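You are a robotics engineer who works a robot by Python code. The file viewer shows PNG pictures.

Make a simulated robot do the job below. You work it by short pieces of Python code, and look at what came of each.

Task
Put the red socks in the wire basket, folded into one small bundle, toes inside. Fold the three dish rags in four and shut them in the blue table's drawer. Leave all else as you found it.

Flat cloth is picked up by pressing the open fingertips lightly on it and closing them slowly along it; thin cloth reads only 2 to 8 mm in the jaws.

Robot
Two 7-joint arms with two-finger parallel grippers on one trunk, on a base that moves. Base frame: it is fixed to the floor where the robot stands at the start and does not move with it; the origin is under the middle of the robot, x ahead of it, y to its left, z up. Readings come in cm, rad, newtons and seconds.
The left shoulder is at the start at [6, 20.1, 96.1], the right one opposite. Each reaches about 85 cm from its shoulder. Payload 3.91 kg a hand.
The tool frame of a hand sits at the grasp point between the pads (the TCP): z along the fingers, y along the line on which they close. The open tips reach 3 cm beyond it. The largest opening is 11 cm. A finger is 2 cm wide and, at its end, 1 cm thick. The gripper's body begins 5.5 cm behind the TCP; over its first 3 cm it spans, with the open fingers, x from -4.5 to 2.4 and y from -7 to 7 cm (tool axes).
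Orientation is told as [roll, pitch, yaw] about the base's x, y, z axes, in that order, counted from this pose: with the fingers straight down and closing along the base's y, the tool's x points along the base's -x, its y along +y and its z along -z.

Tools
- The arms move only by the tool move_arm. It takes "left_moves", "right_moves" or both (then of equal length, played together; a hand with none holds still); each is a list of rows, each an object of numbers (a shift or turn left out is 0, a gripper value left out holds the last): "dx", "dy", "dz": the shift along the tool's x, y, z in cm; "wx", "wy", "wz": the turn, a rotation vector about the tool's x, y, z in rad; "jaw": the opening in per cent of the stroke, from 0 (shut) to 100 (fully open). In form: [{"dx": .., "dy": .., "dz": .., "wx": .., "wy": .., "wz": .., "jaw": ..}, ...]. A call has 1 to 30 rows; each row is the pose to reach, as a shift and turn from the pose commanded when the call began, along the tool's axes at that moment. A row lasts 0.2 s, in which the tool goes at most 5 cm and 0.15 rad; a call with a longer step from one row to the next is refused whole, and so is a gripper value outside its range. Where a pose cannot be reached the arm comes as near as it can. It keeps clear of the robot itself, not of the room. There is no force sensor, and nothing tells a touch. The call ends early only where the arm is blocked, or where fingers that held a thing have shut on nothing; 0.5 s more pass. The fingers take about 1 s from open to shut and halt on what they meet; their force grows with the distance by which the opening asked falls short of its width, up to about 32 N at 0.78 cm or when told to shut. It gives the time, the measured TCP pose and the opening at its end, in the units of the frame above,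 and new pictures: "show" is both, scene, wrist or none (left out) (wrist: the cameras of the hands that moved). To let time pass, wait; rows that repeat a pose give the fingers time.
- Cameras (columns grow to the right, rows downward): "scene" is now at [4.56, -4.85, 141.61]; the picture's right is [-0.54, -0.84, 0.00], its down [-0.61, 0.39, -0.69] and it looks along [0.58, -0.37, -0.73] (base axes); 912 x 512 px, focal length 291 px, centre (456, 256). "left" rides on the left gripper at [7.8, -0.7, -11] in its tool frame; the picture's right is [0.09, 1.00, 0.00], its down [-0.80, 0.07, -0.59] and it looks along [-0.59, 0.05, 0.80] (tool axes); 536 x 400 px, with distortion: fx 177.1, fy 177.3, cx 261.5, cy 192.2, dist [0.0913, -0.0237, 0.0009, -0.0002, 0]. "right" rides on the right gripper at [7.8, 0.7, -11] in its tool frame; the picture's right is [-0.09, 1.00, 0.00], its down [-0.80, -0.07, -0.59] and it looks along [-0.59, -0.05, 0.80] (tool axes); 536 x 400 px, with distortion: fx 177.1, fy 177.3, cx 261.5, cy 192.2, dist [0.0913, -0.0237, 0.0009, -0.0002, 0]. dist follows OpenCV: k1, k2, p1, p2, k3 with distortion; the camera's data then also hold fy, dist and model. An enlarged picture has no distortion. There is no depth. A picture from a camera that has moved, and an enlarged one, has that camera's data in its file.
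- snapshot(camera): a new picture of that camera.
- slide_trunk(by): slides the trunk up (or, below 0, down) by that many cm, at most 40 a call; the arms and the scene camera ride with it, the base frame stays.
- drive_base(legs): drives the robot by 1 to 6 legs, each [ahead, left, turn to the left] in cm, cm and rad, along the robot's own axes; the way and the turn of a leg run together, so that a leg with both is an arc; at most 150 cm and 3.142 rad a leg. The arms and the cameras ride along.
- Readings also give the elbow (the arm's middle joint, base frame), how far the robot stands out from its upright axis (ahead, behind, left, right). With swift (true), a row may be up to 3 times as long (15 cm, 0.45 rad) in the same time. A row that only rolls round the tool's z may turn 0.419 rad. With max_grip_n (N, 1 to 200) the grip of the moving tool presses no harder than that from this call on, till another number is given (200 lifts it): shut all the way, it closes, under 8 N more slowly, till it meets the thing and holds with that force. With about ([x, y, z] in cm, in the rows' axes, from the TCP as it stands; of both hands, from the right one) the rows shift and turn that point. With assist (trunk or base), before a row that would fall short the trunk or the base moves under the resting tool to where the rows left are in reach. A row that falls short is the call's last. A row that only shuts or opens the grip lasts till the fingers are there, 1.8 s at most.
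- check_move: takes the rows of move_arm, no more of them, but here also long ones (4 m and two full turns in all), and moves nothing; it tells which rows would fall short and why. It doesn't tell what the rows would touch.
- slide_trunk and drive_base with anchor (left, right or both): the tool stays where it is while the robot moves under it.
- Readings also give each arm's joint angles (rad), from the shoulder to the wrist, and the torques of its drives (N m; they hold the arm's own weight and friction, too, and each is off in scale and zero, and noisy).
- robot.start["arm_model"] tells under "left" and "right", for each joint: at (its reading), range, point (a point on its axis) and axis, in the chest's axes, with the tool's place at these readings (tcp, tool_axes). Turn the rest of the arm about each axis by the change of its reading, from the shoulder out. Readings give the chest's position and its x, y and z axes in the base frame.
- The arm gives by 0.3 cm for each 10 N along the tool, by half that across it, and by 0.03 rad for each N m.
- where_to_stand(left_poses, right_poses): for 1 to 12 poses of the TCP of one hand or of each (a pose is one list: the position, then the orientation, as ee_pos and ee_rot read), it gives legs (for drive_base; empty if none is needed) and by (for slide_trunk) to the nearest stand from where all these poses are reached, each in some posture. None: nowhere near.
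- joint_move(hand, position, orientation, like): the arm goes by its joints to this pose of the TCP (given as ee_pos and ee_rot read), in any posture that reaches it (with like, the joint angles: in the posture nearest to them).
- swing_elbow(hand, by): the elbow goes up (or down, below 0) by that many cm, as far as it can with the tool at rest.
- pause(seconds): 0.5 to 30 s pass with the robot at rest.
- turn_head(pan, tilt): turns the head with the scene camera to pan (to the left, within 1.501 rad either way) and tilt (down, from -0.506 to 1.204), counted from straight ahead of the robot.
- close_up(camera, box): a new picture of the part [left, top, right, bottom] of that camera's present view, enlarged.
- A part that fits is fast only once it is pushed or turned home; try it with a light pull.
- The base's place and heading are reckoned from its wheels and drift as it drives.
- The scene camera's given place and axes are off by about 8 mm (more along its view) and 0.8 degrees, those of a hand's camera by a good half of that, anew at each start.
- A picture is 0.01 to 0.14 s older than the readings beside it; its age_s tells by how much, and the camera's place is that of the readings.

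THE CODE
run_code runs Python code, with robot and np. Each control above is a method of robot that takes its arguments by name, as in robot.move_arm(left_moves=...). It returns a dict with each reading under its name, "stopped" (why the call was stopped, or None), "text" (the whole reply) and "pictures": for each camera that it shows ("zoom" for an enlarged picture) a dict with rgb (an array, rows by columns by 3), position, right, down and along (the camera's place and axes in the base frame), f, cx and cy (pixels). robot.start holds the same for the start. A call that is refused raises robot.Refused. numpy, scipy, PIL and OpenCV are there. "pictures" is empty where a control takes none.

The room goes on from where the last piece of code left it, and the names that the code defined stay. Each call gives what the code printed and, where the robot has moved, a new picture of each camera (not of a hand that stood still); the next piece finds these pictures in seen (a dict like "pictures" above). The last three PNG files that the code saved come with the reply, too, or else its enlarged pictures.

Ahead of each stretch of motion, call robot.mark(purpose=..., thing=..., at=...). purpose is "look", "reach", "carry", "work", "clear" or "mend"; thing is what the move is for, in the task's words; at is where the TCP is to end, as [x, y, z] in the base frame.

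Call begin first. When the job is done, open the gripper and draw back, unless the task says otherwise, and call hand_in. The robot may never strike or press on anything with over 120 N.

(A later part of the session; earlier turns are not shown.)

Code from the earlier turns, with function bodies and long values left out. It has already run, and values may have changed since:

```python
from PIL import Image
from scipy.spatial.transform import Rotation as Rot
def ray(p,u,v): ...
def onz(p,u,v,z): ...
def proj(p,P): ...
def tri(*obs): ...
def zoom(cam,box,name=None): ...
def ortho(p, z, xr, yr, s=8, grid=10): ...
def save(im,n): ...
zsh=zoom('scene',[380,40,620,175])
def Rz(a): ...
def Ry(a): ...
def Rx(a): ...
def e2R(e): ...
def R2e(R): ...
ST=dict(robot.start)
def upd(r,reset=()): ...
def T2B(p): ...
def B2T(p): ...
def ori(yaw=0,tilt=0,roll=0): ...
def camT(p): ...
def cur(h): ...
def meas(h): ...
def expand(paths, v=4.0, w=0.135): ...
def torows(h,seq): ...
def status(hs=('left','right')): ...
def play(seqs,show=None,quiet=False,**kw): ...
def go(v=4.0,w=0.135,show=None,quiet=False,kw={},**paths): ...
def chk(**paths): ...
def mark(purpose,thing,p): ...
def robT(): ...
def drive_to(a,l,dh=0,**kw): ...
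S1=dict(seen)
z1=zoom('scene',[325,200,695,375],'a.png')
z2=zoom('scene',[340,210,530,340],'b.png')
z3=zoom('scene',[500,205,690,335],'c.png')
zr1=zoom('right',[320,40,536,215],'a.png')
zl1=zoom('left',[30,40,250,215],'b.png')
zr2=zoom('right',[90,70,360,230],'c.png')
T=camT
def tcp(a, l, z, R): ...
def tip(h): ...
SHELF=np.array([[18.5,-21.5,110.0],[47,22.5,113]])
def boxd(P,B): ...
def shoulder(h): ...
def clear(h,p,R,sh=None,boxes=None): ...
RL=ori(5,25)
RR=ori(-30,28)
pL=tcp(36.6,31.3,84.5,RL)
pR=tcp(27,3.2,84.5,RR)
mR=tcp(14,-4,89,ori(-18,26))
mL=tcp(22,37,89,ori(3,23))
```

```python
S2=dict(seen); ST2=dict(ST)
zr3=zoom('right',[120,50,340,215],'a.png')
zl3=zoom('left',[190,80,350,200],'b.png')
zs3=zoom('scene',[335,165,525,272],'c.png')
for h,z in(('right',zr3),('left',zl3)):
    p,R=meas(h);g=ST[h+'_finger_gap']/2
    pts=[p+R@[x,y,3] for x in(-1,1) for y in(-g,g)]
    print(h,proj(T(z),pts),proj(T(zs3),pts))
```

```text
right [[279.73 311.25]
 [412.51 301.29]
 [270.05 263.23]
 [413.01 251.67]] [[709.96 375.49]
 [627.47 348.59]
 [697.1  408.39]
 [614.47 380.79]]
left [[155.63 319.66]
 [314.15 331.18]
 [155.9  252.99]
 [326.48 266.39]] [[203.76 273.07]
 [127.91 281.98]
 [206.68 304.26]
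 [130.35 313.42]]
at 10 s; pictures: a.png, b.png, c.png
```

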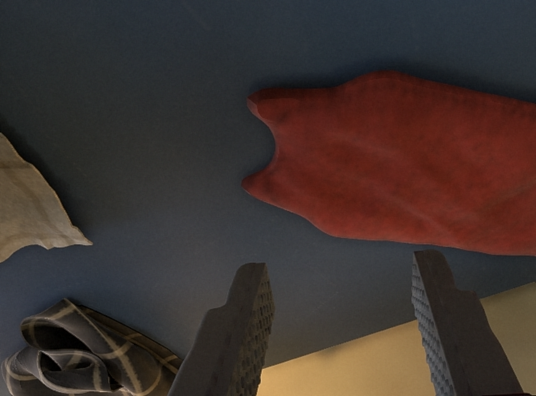

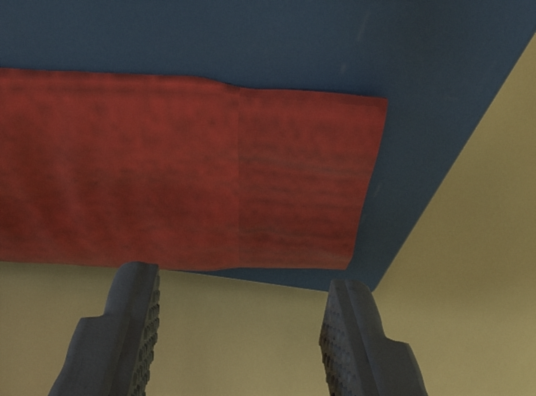

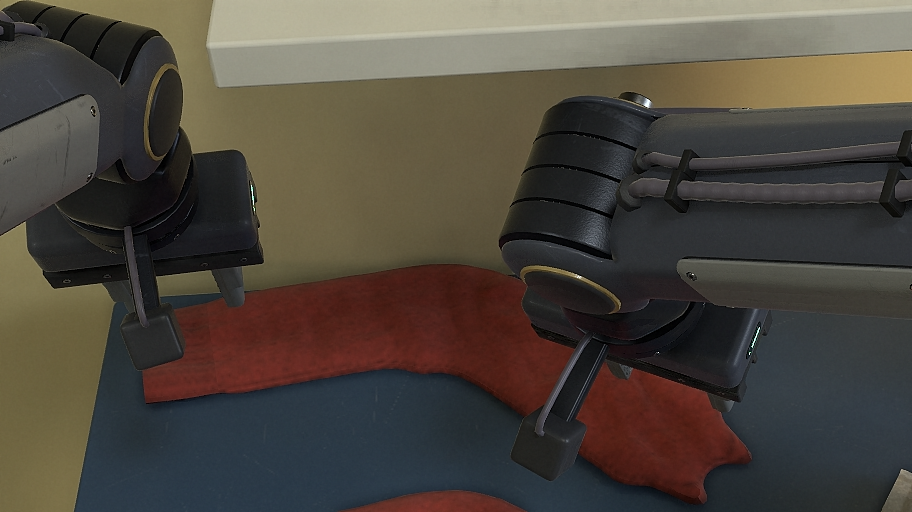

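```python
from scipy.optimize import least_squares
CAL={c:np.zeros(6) for c in('scene','left','right')}
def corr(p,x):
    M=np.stack([p['right'],p['down'],p['along']],1); q=dict(p)
    q['position']=p['position']+M@x[:3]; M2=M@Rot.from_rotvec(x[3:]).as_matrix()
    q['right'],q['down'],q['along']=M2.T; return q
# observations in table frame: name -> list of (cam,pic,u,v)
P={
'ncf':[('scene',T(z2),141,402),('left',T(zl1),422,198)],
'ncb':[('scene',T(z2),127,299),('left',T(zl1),451,270)],
'ft1':[('scene',T(z2),639,235),('left',T(zl1),89,253),('right',T(zr1),106,293),('right',T(zr3),249,98),('scene',T(zs3),704,502)],
'ft2':[('scene',T(z2),678,199),('left',T(zl1),77,272),('right',T(zr1),70,313),('right',T(zr3),243,183),('scene',T(zs3),751,460)],
'nt1':[('scene',T(z2),694,478),('right',T(zr1),198,113)],
'nt2':[('scene',T(z2),733,427),('right',T(zr1),131,163)],
'w1':[('scene',T(z3),139,449),('right',T(zr2),517,120)],
'w2':[('scene',T(z3),182,462),('right',T(zr2),492,110)],
'w3':[('scene',T(z3),243,470),('right',T(zr2),450,103)],
'w4':[('scene',T(z3),172,228),('right',T(zr3),92,244)],
'fcf':[('scene',T(z2),181,154),('left',T(zl3),388,98),('right',T(zr1),355,334)],
'fcb':[('scene',T(z2),175,83),('left',T(zl3),347,269)],
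}
KN=[]
pR_,RR_=meas('right');gR=ST['right_finger_gap']/2;pL_,RL_=meas('left');gL=ST['left_finger_gap']/2
KN+=[('right',T(zr3),pR_+RR_@[.9,-gR-.05,3],265,263,3),('right',T(zr3),pR_+RR_@[.9,gR+.05,3],414,251,3)]
KN+=[('left',T(zl3),pL_+RL_@[.9,-gL-.05,3],158,264,4),('left',T(zl3),pL_+RL_@[.9,gL+.05,3],331,280,4)]
KN+=[('scene',T(zs3),pR_+RR_@[.9,-gR-.5,3],721,409,3),('scene',T(zs3),pR_+RR_@[.9,gR+.5,3],619,377,3),('scene',T(zs3),pL_+RL_@[.9,-gL-.5,3],235,305,3)]
def BA(P,KN,plane={}):
    names=list(P); cs=['scene','left','right']
    x0=np.concatenate([np.zeros(18),[79]]+[tri(*[o[1:] for o in P[n]])[0] for n in names])
    sig={'scene':np.array([.5,.5,.9,.009,.009,.009]),'left':np.array([.3,.3,.45,.005,.005,.005])}; sig['right']=sig['left']
    def f(x):
        C={c:x[6*i:6*i+6] for i,c in enumerate(cs)}; r=[C[c]/sig[c] for c in cs]
        for i,n in enumerate(names):
            X=x[19+3*i:22+3*i]
            for c,p,u,v in P[n]: r.append((proj(corr(p,C[c]),X)[0]-[u,v])/2.5)
            if n in plane: r.append([(X[2]-x[18]-plane[n][0])/plane[n][1]])
        for c,p,X,u,v,s in KN: r.append((proj(corr(p,C[c]),X)[0]-[u,v])/s)
        return np.concatenate(r)
    s=least_squares(f,x0,loss='soft_l1'); x=s.x
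    cov=np.linalg.pinv(s.jac.T@s.jac)
    print('cost',s.cost,'zt',x[18],np.sqrt(cov[18,18]))
    for i,c in enumerate(cs): CAL[c]=x[6*i:6*i+6]; print(c,x[6*i:6*i+3],np.degrees(x[6*i+3:6*i+6]))
    for i,n in enumerate(names): print(n,x[19+3*i:22+3*i])
BA(P,KN,{n:(0.35,0.3) for n in P})
def C(p,c='scene'): return corr(camT(p),CAL[c])
print([onz(C(z1),*q,78.5) for q in [(23,427),(882,353),(83,108),(700,70)]])
```

```text
cost 6.02326924449844 zt 77.95861977751723 0.2118410618782817
scene [-0.14  0.06 -0.86] [ 0.07 -0.49  0.27]
left [-0.1  -0.2  -0.03] [ 0.12  0.06 -0.06]
right [0.05 0.07 0.39] [ 0.1   0.17 -0.11]
ncf [13.04 35.14 78.35]
ncb [21.1  37.07 78.47]
ft1 [23.55  1.7  78.03]
ft2 [26.39 -1.52 78.16]
nt1 [ 4.43  1.29 78.36]
nt2 [ 7.79 -1.81 78.26]
w1 [ 7.34 -3.99 78.25]
w2 [ 6.2  -6.4  78.27]
w3 [ 5.3  -9.97 78.25]
w4 [ 24.38 -10.25  78.6 ]
fcf [34.47 35.11 78.38]
fcb [42.51 36.5  78.32]
[array([ 1.75, 38.12, 78.5 ]), array([  1.37, -43.04,  78.5 ]), array([44.06, 38.18, 78.5 ]), array([ 43.27, -43.86,  78.5 ])]
at 10 s; pictures: none, as the robot has not moved
```

```python
ZT=78.0
save(ortho(C(z2),78.4,(0,47),(-8,40),14,5),'a.png')
RL=ori(8,25); RR=ori(-32,28)
pL=tcp(38.6,32.9,78.1,RL); pR=tcp(28.4,3.4,78.1,RR)
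print(clear('left',pL,RL),clear('right',pR,RR))
mark('reach','red socks',pL)
go(left=[(pL+[0,0,1.5],RL,38,2),(pL,RL,38,2)],right=[(pR+[0,0,1.5],RR,42,2),(pR,RR,42,2)])
print(tip('left'),tip('right'))
zoom('right',[170,90,370,230],'b.png');zoom('left',[170,90,370,230],'c.png');
```

```text
(np.float64(54.6), 5.1) (np.float64(47.3), 2.5)
t 11.6
left T [37.3  32.68 81.39] err [-0.04 -0.04  0.19] rot err 0.005 gap 4.08 elb [  1.64  35.19 115.8 ] q [-0.194, 0.974, -0.241, 1.162, -0.372, 0.627, 0.408] tq [-6.07, -15.69, 0.65, -5.19, 0.06, -0.38, 0.0]
right T [27.18  4.12 81.31] err [-0.02 -0.03  0.14] rot err 0.004 gap 4.56 elb [  1.46 -10.99 115.9 ] q [-0.094, 0.932, 0.382, 1.52, -1.347, 1.021, 1.735] tq [-5.23, -15.77, 3.4, -3.55, -0.35, 0.13, -0.05]
[38.57 32.85 78.29] [28.39  3.37 78.24]
at 12 s; pictures: scene, right, left, a.png, b.png, c.png
```

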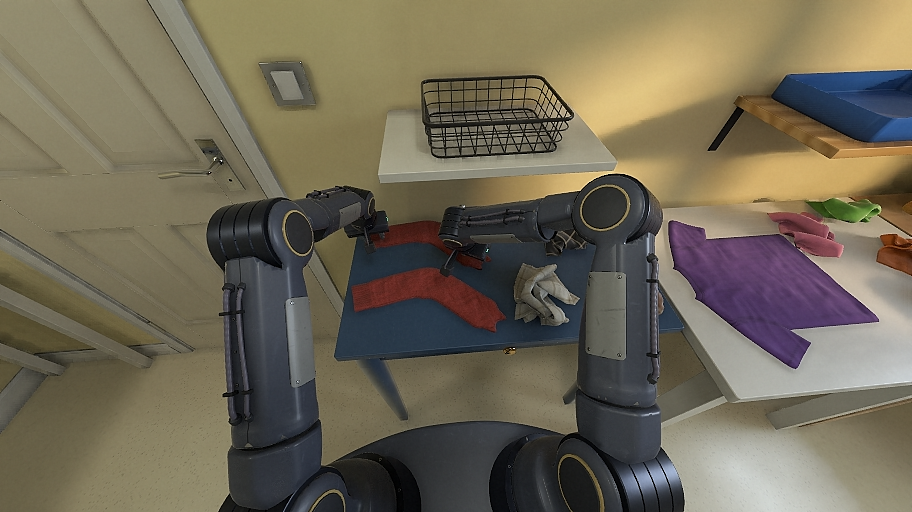

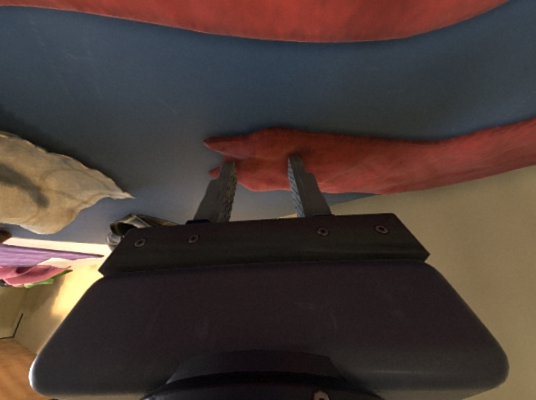

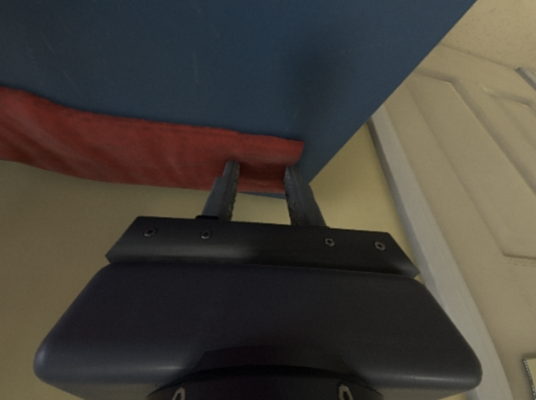

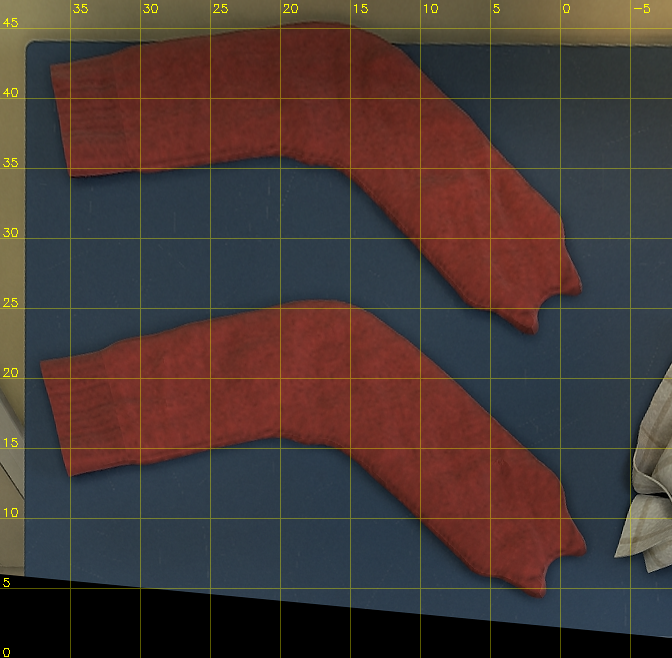

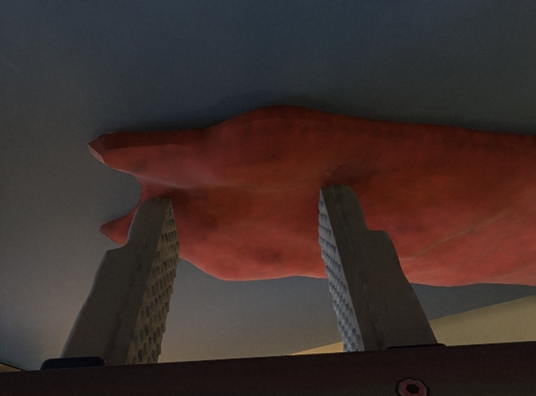

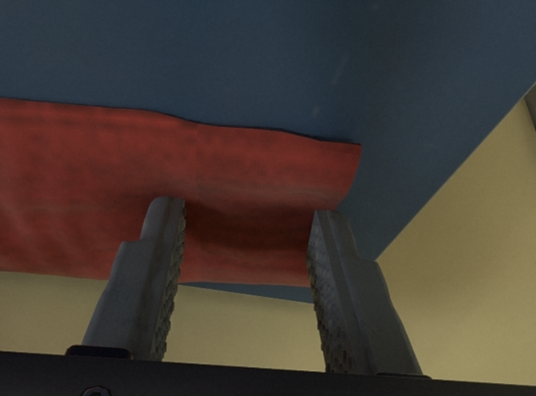

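```python
go(left=[(None,None,0,7),(None,None,0,2)],right=[(None,None,0,7),(None,None,0,2)])
zoom('right',[170,90,370,230],'b.png');zoom('left',[170,90,370,230],'c.png');
```

```text
t 15.2
left T [37.27 32.68 81.39] err [-0.07 -0.05  0.19] rot err 0.002 gap 0.3 elb [  1.64  35.19 115.7 ] q [-0.194, 0.976, -0.241, 1.159, -0.37, 0.634, 0.41] tq [-5.38, -15.95, 0.04, -4.68, -0.12, -0.34, 0.03]
right T [27.17  4.16 81.33] err [-0.03  0.01  0.16] rot err 0.006 gap 0.35 elb [  1.49 -11.09 115.9 ] q [-0.093, 0.932, 0.384, 1.515, -1.337, 1.023, 1.724] tq [-5.06, -15.75, 3.24, -3.39, -0.33, 0.23, -0.03]
at 15 s; pictures: scene, right, left, b.png, c.png
```

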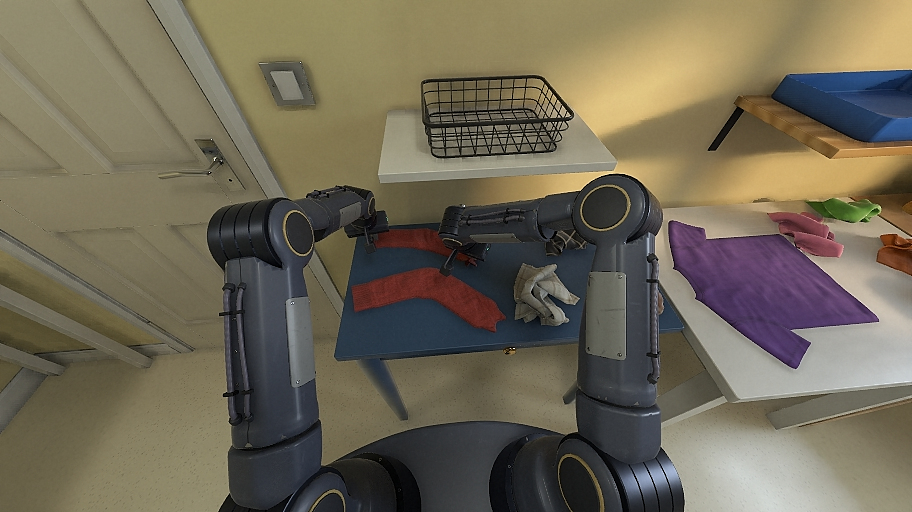

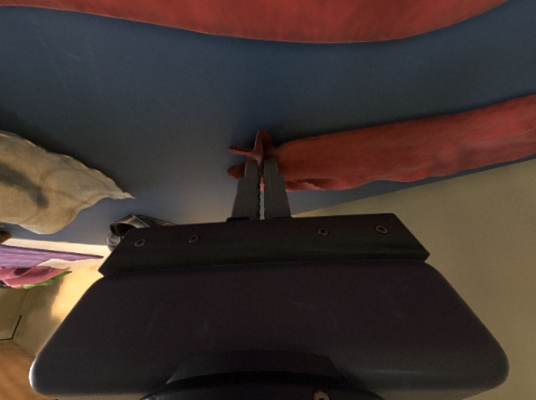

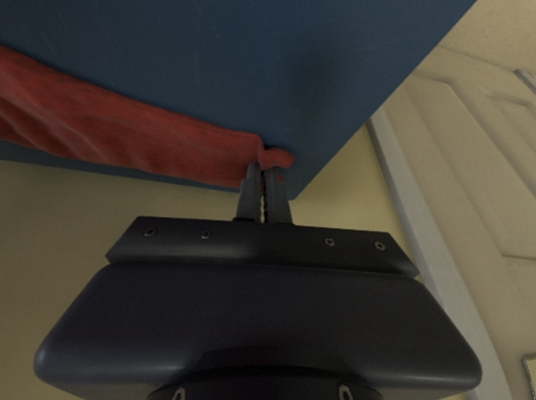

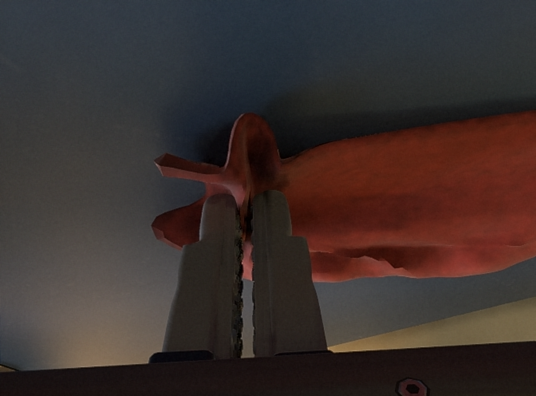

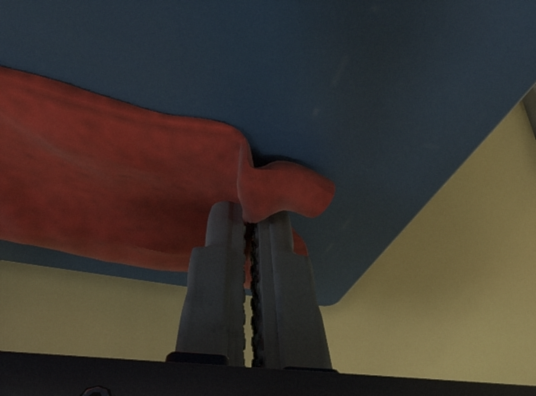

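```python
RL2=ori(11,15); RR2=ori(-34,15)
Ls=[(36,32.2,80,RL),(31.5,31.4,83.5,ori(9,22)),(26,31.2,86,ori(10,18)),(21.5,31.2,86,RL2)]
Rs=[(26,4.2,80,RR),(22.5,5,83.5,ori(-33,25)),(18,5,86,ori(-33,20)),(14.3,5,86,RR2)]
print([clear('right',tcp(*w),w[3]) for w in Rs],[clear('left',tcp(*w),w[3]) for w in Ls])
mark('carry','red socks',tcp(17.5,31.4,79,RL2))
go(v=3,left=[(tcp(*w),w[3],0) for w in Ls],right=[(tcp(*w),w[3],0) for w in Rs])
z=zoom('scene',[335,200,525,340],'a.png')
```

```text
[(np.float64(45.6), 2.7), (np.float64(44.1), 1.0), (np.float64(41.9), 1.9), (np.float64(40.0), 3.8)] [(np.float64(52.2), 4.3), (np.float64(49.5), 3.1), (np.float64(46.4), 2.1), (np.float64(43.3), 2.7)]
t 17.4
left T [20.67 31.07 89.23] err [-0.07  0.02  0.1 ] rot err 0.003 gap 0.3 elb [-10.12  37.04 125.9 ] q [-0.426, 0.534, -0.316, 1.689, -0.387, 0.777, 0.565] tq [-3.82, -10.65, 1.02, -5.2, -0.16, -0.44, 0.05]
right T [13.65  5.45 89.22] err [-0.01  0.01  0.09] rot err 0.005 gap 0.35 elb [ -6.21 -15.2  122.5 ] q [-0.045, 0.606, 0.593, 1.822, -0.981, 1.152, 1.71] tq [-4.45, -12.87, 3.48, -4.6, -0.44, 0.14, 0.0]
at 17 s; pictures: scene, right, left, a.png
```

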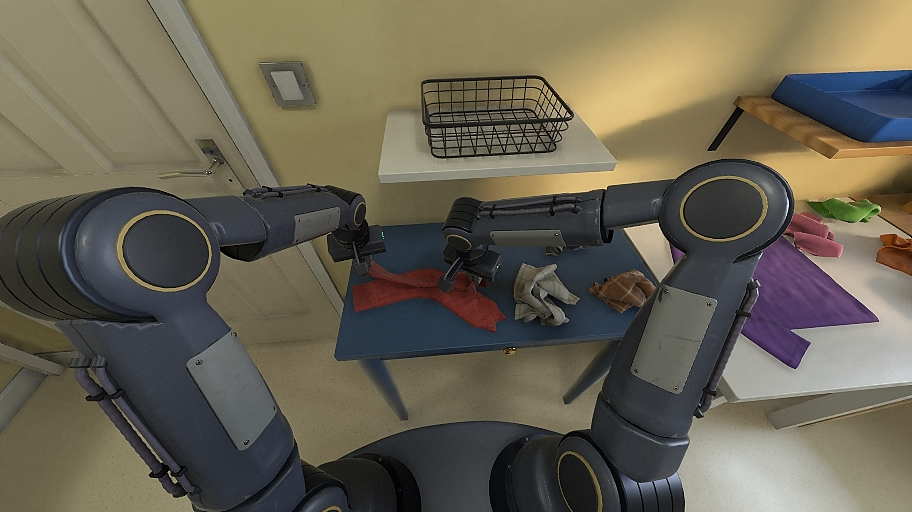

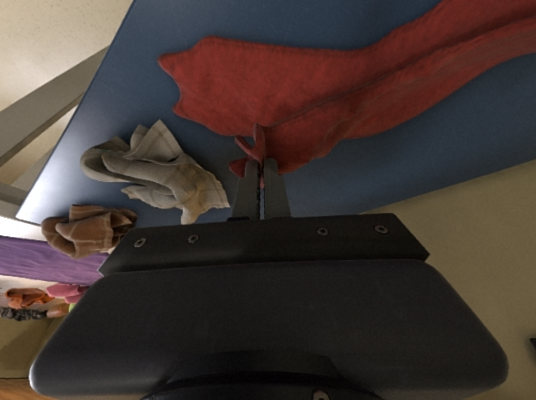

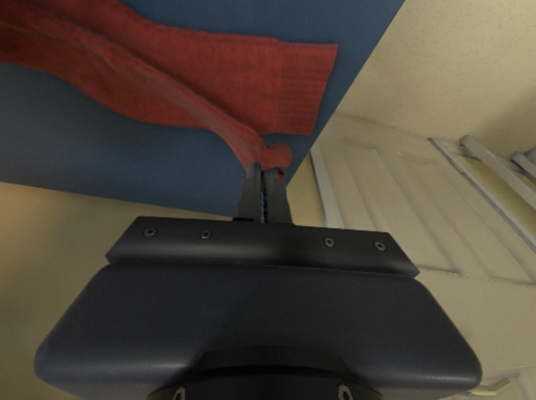

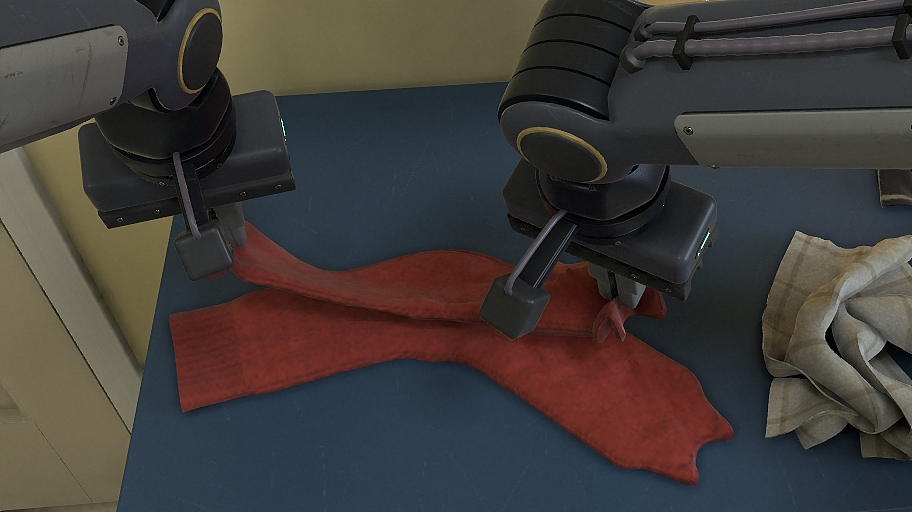

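```python
dl=np.array([-0.19,0.98]); dr=np.array([-0.62,-0.78])
Ls=[(18.8,31.3,83,RL2,0,1),(17.4,31.5,79.0,RL2,0,2),(17.0,33.6,79.0,RL2,38,4),(17.0,33.8,84,RL2,38,2)]
Rs=[(11.8,4.9,83,RR2,0,1),(10.6,4.7,79.0,RR2,0,2),(9.3,3.0,79.0,RR2,40,4),(9.2,2.9,84,RR2,40,2)]
def W(ws): return [(tcp(*w[:4]),w[3])+tuple(w[4:]) for w in ws]
go(v=3,left=W(Ls),right=W(Rs))
z=zoom('scene',[335,220,525,345],'a.png')
```

```text
t 20.5
left T [16.16 33.62 87.23] err [-0.08 -0.03  0.1 ] rot err 0.004 gap 4.16 elb [-12.62  38.66 126.8 ] q [-0.419, 0.442, -0.358, 1.887, -0.442, 0.661, 0.578] tq [-3.48, -9.58, 1.35, -5.05, -0.03, -0.41, 0.0]
right T [ 8.57  3.3  87.13] err [ 0.02 -0.04 -0.  ] rot err 0.003 gap 4.37 elb [ -8.99 -16.45 123.9 ] q [-0.017, 0.508, 0.581, 2.04, -0.993, 1.038, 1.805] tq [-3.54, -10.65, 3.09, -4.45, -0.44, 0.06, -0.06]
at 21 s; pictures: scene, right, left, a.png
```

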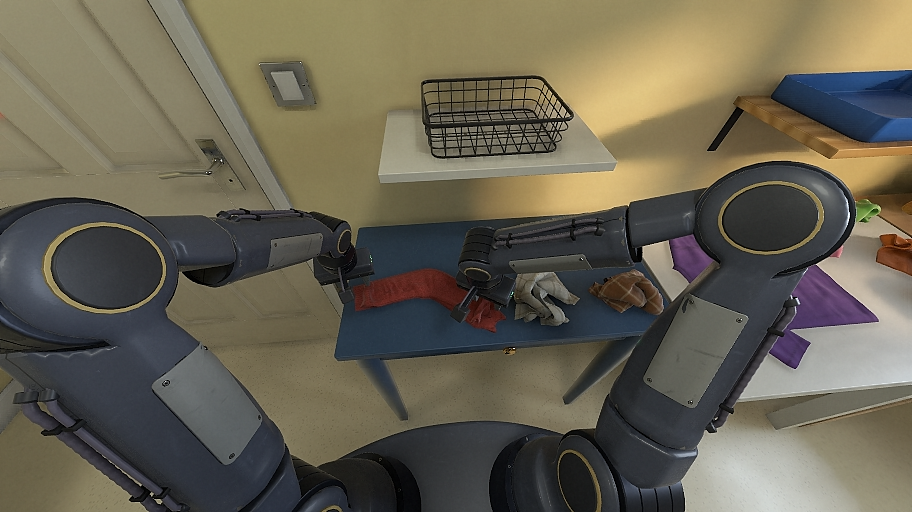

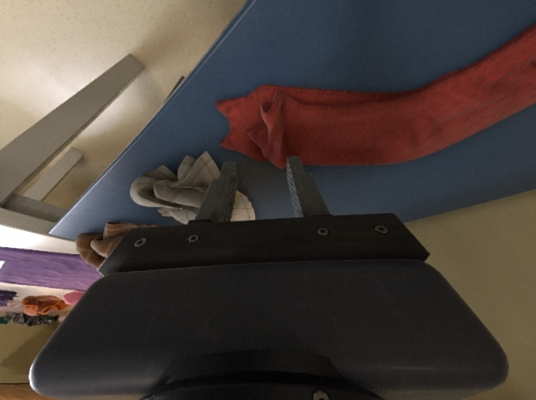

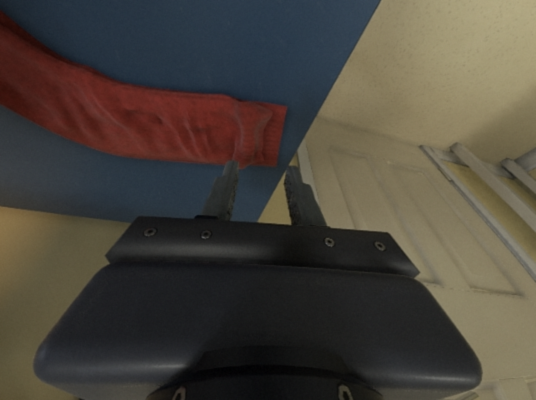

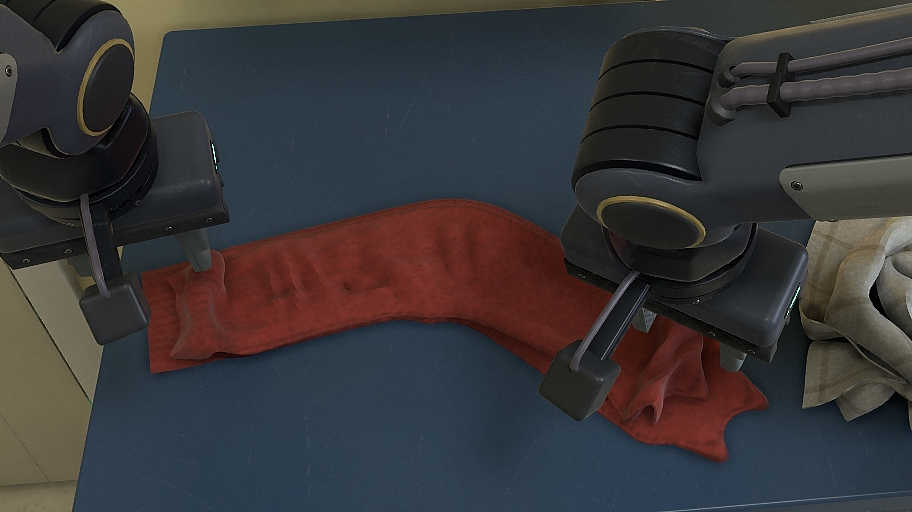

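```python
z=zoom('scene',[335,220,525,345])
zr=zoom('right',[190,60,400,200],'b.png')
save(np.hstack([ortho(C(z),78.6,(0,30),(-8,40),14,5),ortho(C(zr,'right'),78.6,(0,30),(-8,16),14,5)]),'a.png')
```

```text
at 21 s; pictures: b.png, a.png
```

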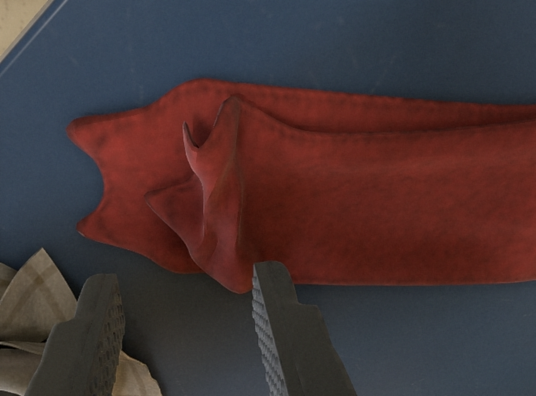

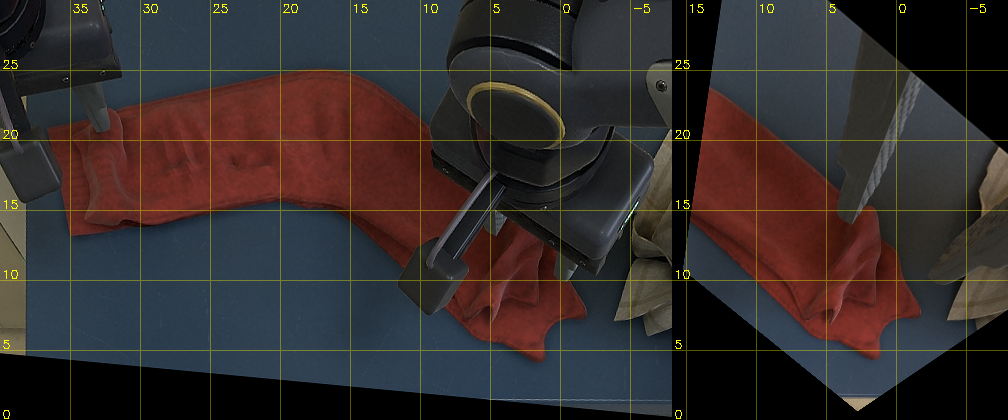

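```python
Rg=ori(-40,10,2.5); u=np.array([0.643,0.766]); c=np.array([9.25,3.35]); c2=c+u*2.6
RLw=ori(10,12,-12)
mark('reach','red socks',tcp(*c,78.1,Rg))
go(v=3,left=W([(16.8,38.5,84,RLw,48),(16.6,42,84,RLw,48)]),right=W([(*c,80.5,Rg,55,2),(*c,78.1,Rg,55,2)]))
go(right=W([(*c2,78.1,Rg,0,8),(*c2,78.1,Rg,0,1)]))
zr=zoom('right',[170,90,370,230],'b.png')
```

```text
t 22.3
left T [15.86 42.52 87.07] err [-0.03  0.01  0.01] rot err 0.002 gap 5.27 elb [-14.07  45.31 125.5 ] q [0.07, 0.356, -0.169, 1.812, -0.082, 0.71, -0.063] tq [-3.93, -10.5, 2.02, -5.48, 0.19, -0.42, 0.09]
right T [ 8.71  3.62 81.38] err [-0.05  0.04  0.17] rot err 0.007 gap 6.08 elb [ -5.42 -16.23 121.5 ] q [0.019, 0.635, 0.517, 2.058, -1.072, 0.899, 1.946] tq [-3.33, -10.72, 2.6, -2.83, -0.28, 0.04, -0.08]
t 24.8
right T [10.38  5.6  81.4 ] err [-0.06  0.02  0.19] rot err 0.003 gap 0.54 elb [ -3.99 -15.02 120.7 ] q [-0.024, 0.689, 0.51, 1.981, -1.066, 0.925, 1.951] tq [-4.07, -10.84, 2.91, -2.53, -0.13, -0.15, 0.0]
at 25 s; pictures: scene, right, left, b.png
```

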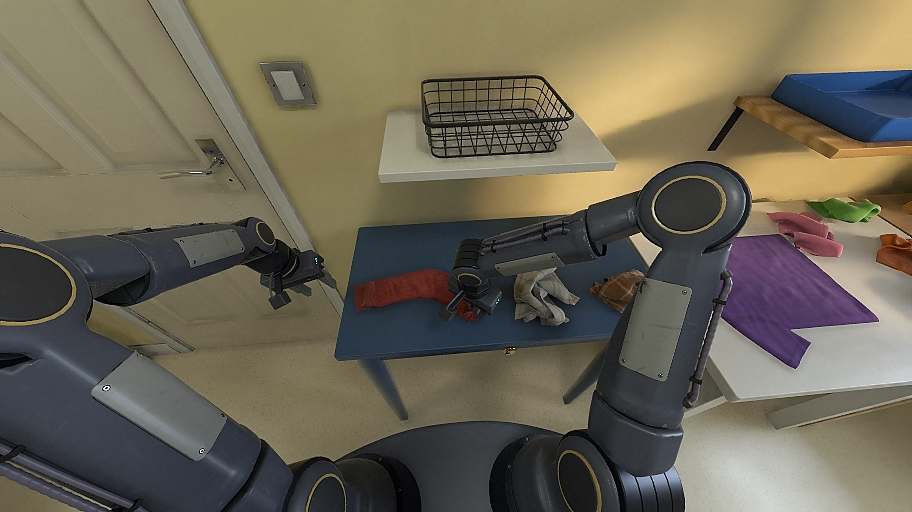

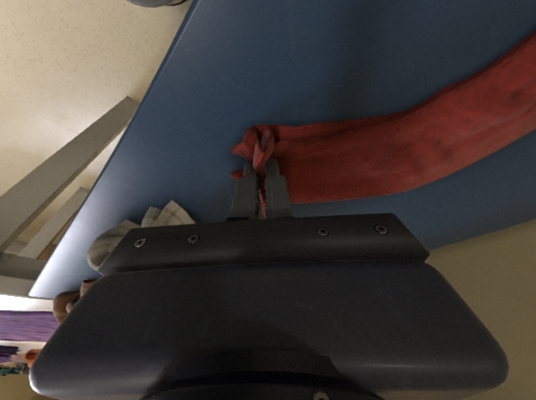

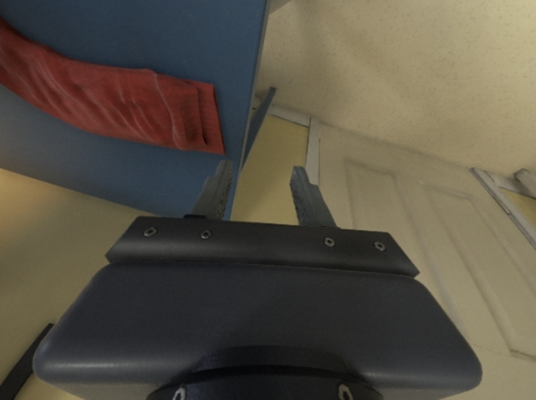

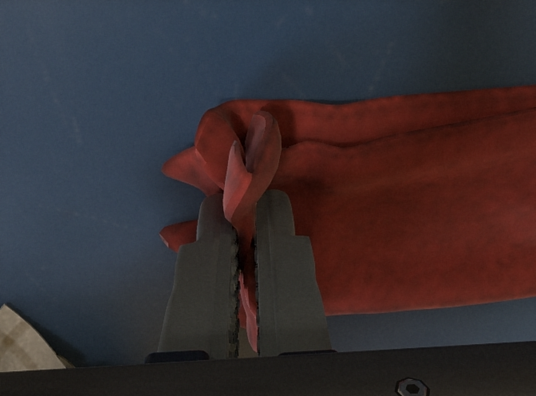

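```python
mark('work','red socks',tcp(18,17.3,80,ori(-20,10,-20)))
go(v=2.5,right=W([(11.6,6.3,81.5,ori(-39,10,2),0),(13,8.2,84,ori(-35,10,-2),0),(14.8,10.8,84.8,ori(-30,10,-7),0)]))
zr=zoom('right',[170,70,390,230],'b.png')
z=zoom('scene',[385,240,525,335],'a.png')
```

```text
t 26.6
right T [14.5  11.32 87.9 ] err [-0.03 -0.05  0.01] rot err 0.004 gap 0.51 elb [ -1.38 -10.4  119.4 ] q [-0.178, 0.813, 0.585, 1.595, -0.923, 1.326, 1.662] tq [-4.63, -15.48, 4.13, -4.0, -0.38, 0.14, -0.01]
at 27 s; pictures: scene, right, b.png, a.png
```

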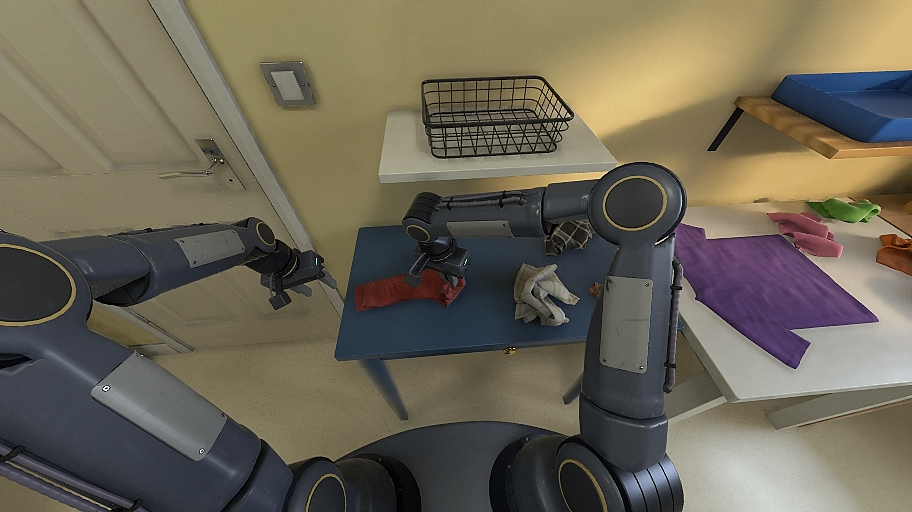

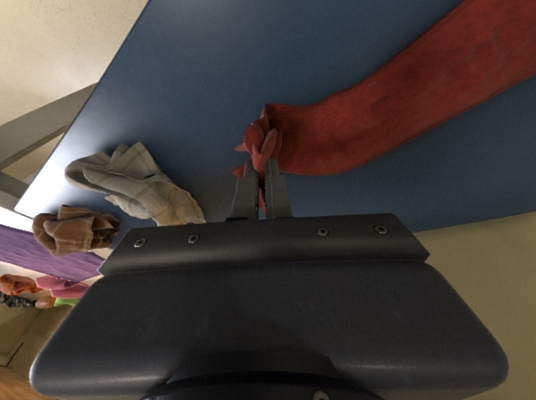

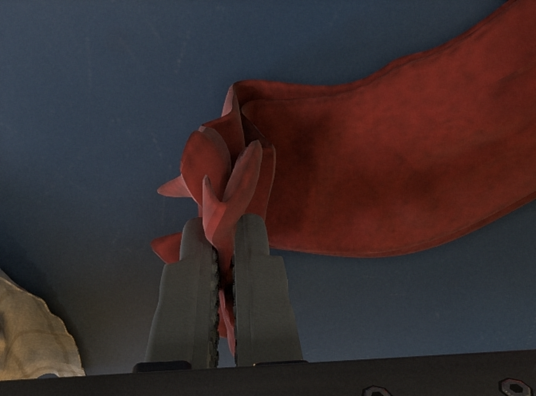

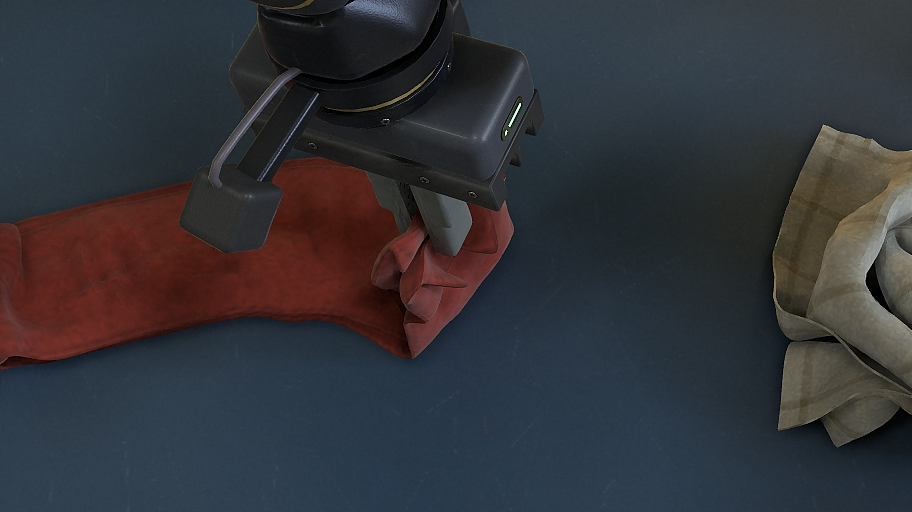

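```python
Re=ori(-20,14,-22)
Rs=[(16.9,14.5,83.4,ori(-25,12,-15),0),(18.4,17.8,80,Re,0,2),(18.5,18.2,80,Re,25,2),(17.6,18.6,84.5,Re,30),(10,8,88,ori(-15,12,-8),50),(6,-3,89,ori(-8,12,0),70)]
cl=[clear('right',tcp(*w[:4]),w[3]) for w in Rs];print(cl)
assert min(c[1] for c in cl)>0
Lw=(16.6,42,84,RLw,48)
go(v=3.5,right=W(Rs[:4]))
mark('clear','red socks',tcp(*Rs[-1][:4]))
go(v=4,right=W(Rs[4:]),left=W([(16.8,38.5,84,ori(10,11,-7),48),(17.3,33,83.5,ori(10,10,-2.5),48)]))
z=zoom('scene',[335,235,495,335])
zl=zoom('left',[100,60,330,220],'b.png')
Image.fromarray(z['rgb']).save('c.png')
save(np.hstack([ortho(C(z),78.8,(5,30),(5,40),16,5),ortho(C(zl,'left'),78.8,(5,30),(15,40),16,5)]),'a.png')
```

```text
[(np.float64(50.7), -0.1), (np.float64(54.6), 3.7), (np.float64(54.9), 3.7), (np.float64(55.1), 2.3), (np.float64(39.8), 6.5), (np.float64(31.4), 11.0)]
Traceback (most recent call last):
  File "code19", line 5, in <module>
    assert min(c[1] for c in cl)>0
           ^^^^^^^^^^^^^^^^^^^^^^^
AssertionError
at 27 s; pictures: none, as the robot has not moved
```

```python
Re=ori(-20,17,-22)
Rs=[(16.8,14.5,83.0,ori(-25,15,-14),0),(18.4,17.8,80,Re,0,2),(18.5,18.2,80,Re,25,2),(17.4,18.6,84.5,Re,30),(10,8,88,ori(-15,12,-8),50),(6,-3,89,ori(-8,12,0),70)]
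cl=[clear('right',tcp(*w[:4]),w[3]) for w in Rs];print(cl,clear('right',*cur('right')))
assert min(c[1] for c in cl)>0.5
go(v=3.5,right=W(Rs[:4]))
mark('clear','red socks',tcp(*Rs[-1][:4]))
go(v=4,right=W(Rs[4:]),left=W([(16.8,38.5,84,ori(10,11,-7),48),(17.3,33,83.5,ori(10,10,-2.5),48)]))
z=zoom('scene',[335,235,495,335])
zl=zoom('left',[100,60,330,220],'b.png')
Image.fromarray(z['rgb']).save('c.png')
save(np.hstack([ortho(C(z),78.8,(5,30),(5,40),16,5),ortho(C(zl,'left'),78.8,(5,30),(15,40),16,5)]),'a.png')
```

```text
[(np.float64(49.6), 1.1), (np.float64(54.0), 4.5), (np.float64(54.3), 4.6), (np.float64(54.4), 3.4), (np.float64(39.8), 6.5), (np.float64(31.4), 11.0)] (np.float64(45.6), 0.6)
t 28.8
right T [17.01 19.98 87.41] err [-0.01  0.05 -0.01] rot err 0.006 gap 3.27 elb [  1.18   2.18 114.7 ] q [-0.499, 1.124, 0.473, 1.161, -1.019, 1.648, 1.562] tq [-5.39, -17.94, 3.39, -4.62, -0.47, 0.57, -0.06]
t 31.3
right T [ 5.32 -2.9  92.11] err [-0.06  0.01 -0.01] rot err 0.002 gap 7.75 elb [-20.41 -19.79 126.8 ] q [0.337, 0.159, 0.742, 2.138, -0.679, 0.951, 0.925] tq [-2.86, -8.35, 2.71, -4.82, -0.34, 0.03, 0.03]
left T [16.73 32.93 86.65] err [-0.03 -0.1   0.04] rot err 0.003 gap 5.27 elb [-11.06  39.38 125.9 ] q [-0.321, 0.476, -0.271, 1.813, -0.335, 0.735, 0.454] tq [-3.34, -10.88, 1.14, -4.84, 0.01, -0.44, -0.04]
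at 31 s; pictures: scene, right, left, b.png, c.png, a.png
```

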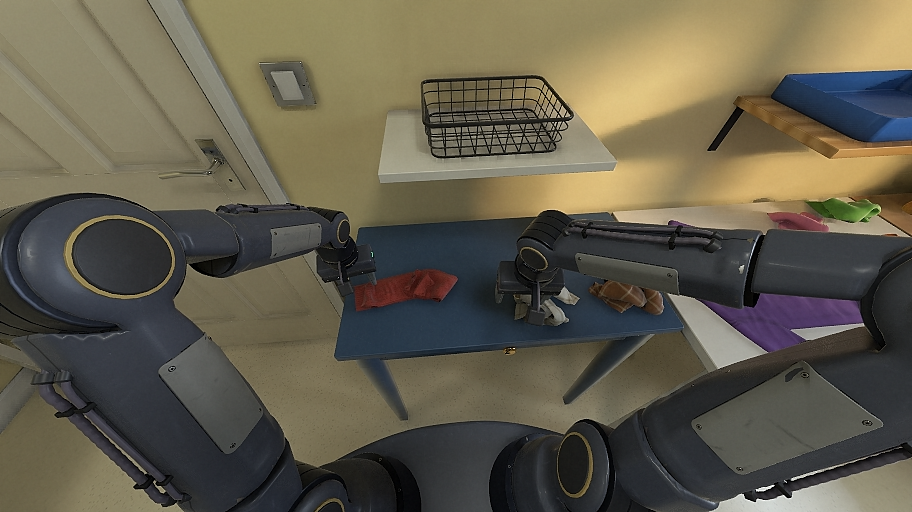

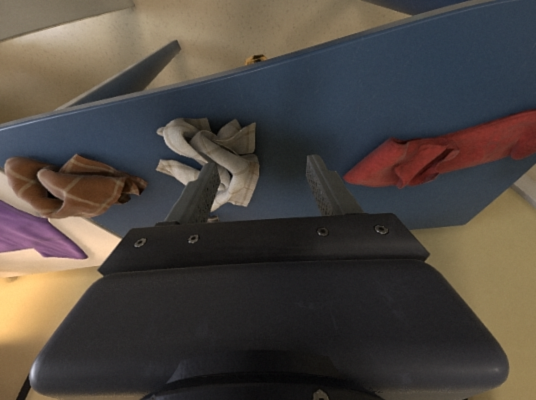

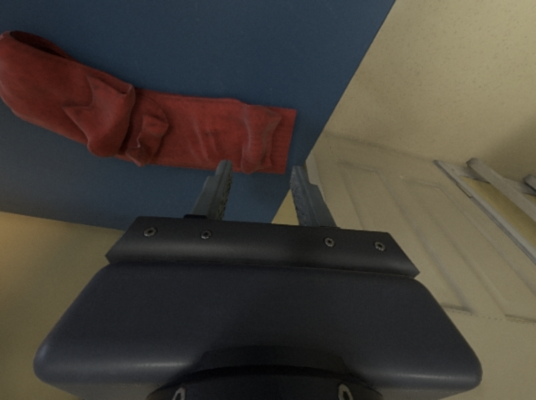

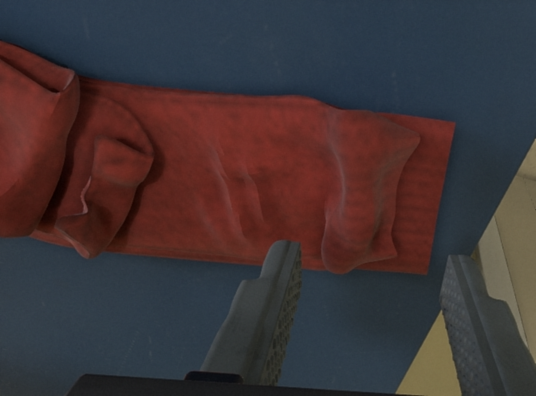

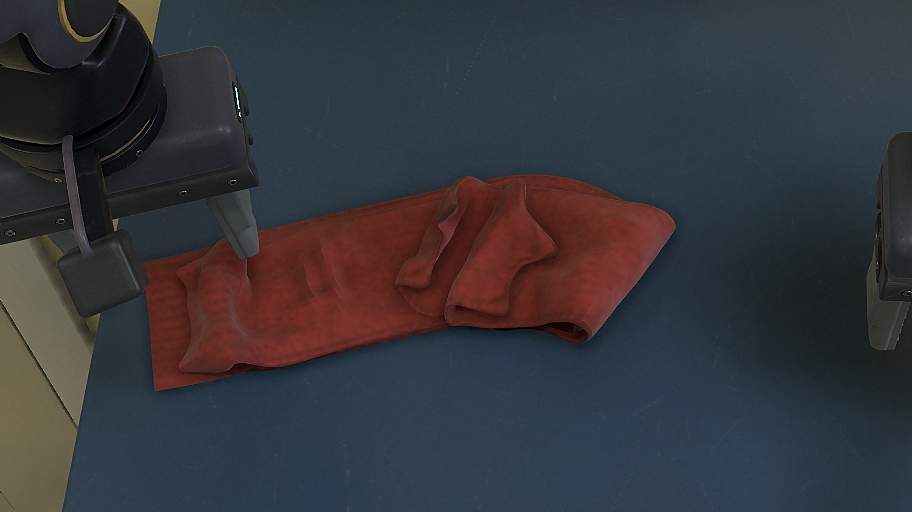

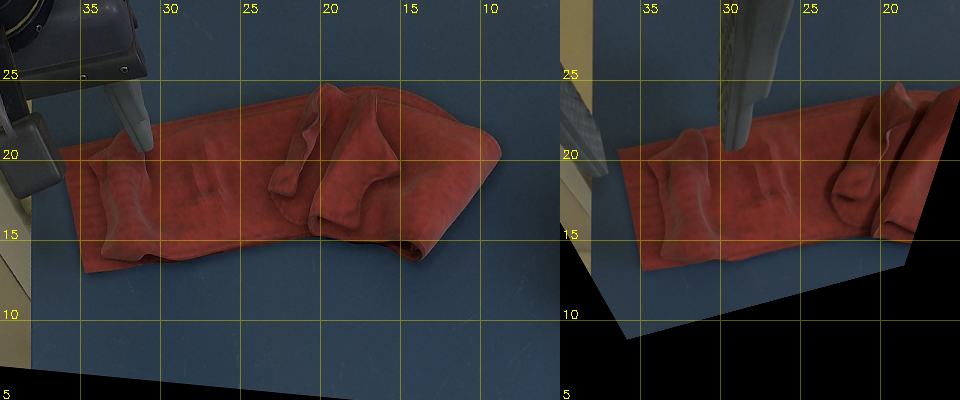

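```python
Rg=ori(10,10,-3.5); u=np.array([0.17,-0.985]); c=np.array([17.3,32.4]); c2=c+u*1.6
mark('reach','red socks',tcp(*c,78.1,Rg))
go(v=3,left=W([(*c,80.5,Rg,36,2),(*c,78.1,Rg,36,2),(*c2,78.1,Rg,0,6),(*c2,78.1,Rg,0,1)]))
zoom('left',[170,90,370,230],'c.png')
Ls=[(17.8,30,81.5,ori(9,11,0),0),(18.4,27,84.5,ori(6,14,5),0),(18.9,22.5,85.6,ori(2,17,12),0)]
cl=[clear('left',tcp(*w[:4]),w[3]) for w in Ls];print(cl)
assert min(c[1] for c in cl)>0.5 and ST['left_finger_gap']>0.2
mark('work','red socks',tcp(18.7,14.3,81,ori(-5,17,28)))
go(v=3,left=W(Ls),right=W([(4.5,-8,90,ori(-6,12,0),60),(3,-14,91,ori(-3,12,0),50),(1,-20,92,ori(0,12,0),40)]))
zoom('left',[150,70,370,230],'b.png')
z=zoom('scene',[345,240,485,335],'a.png')
```

```text
t 34.0
left T [17.   30.85 81.44] err [-0.02 -0.06  0.23] rot err 0.002 gap 0.76 elb [ -7.49  37.64 124.2 ] q [-0.314, 0.606, -0.272, 1.841, -0.328, 0.579, 0.497] tq [-3.4, -9.67, 1.47, -3.25, 0.11, -0.39, -0.08]
[(np.float64(40.3), 4.5), (np.float64(41.4), 0.9), (np.float64(43.1), 1.0)]
t 36.9
left T [17.99 21.86 88.74] err [-0.07  0.01  0.07] rot err 0.002 gap 0.73 elb [-10.48  29.4  125.9 ] q [-0.752, 0.667, -0.386, 1.702, -0.543, 0.855, 0.827] tq [-3.98, -11.59, 0.16, -5.12, -0.31, -0.29, -0.01]
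right T [  0.32 -19.94  95.18] err [-0.06  0.06  0.06] rot err 0.003 gap 4.37 elb [-31.68 -13.57 128.5 ] q [0.651, -0.23, 0.318, 2.126, -0.23, 0.929, -0.253] tq [-1.34, -6.18, 1.82, -5.71, -0.15, -0.12, 0.02]
at 38 s; pictures: scene, right, left, c.png, b.png, a.png
```

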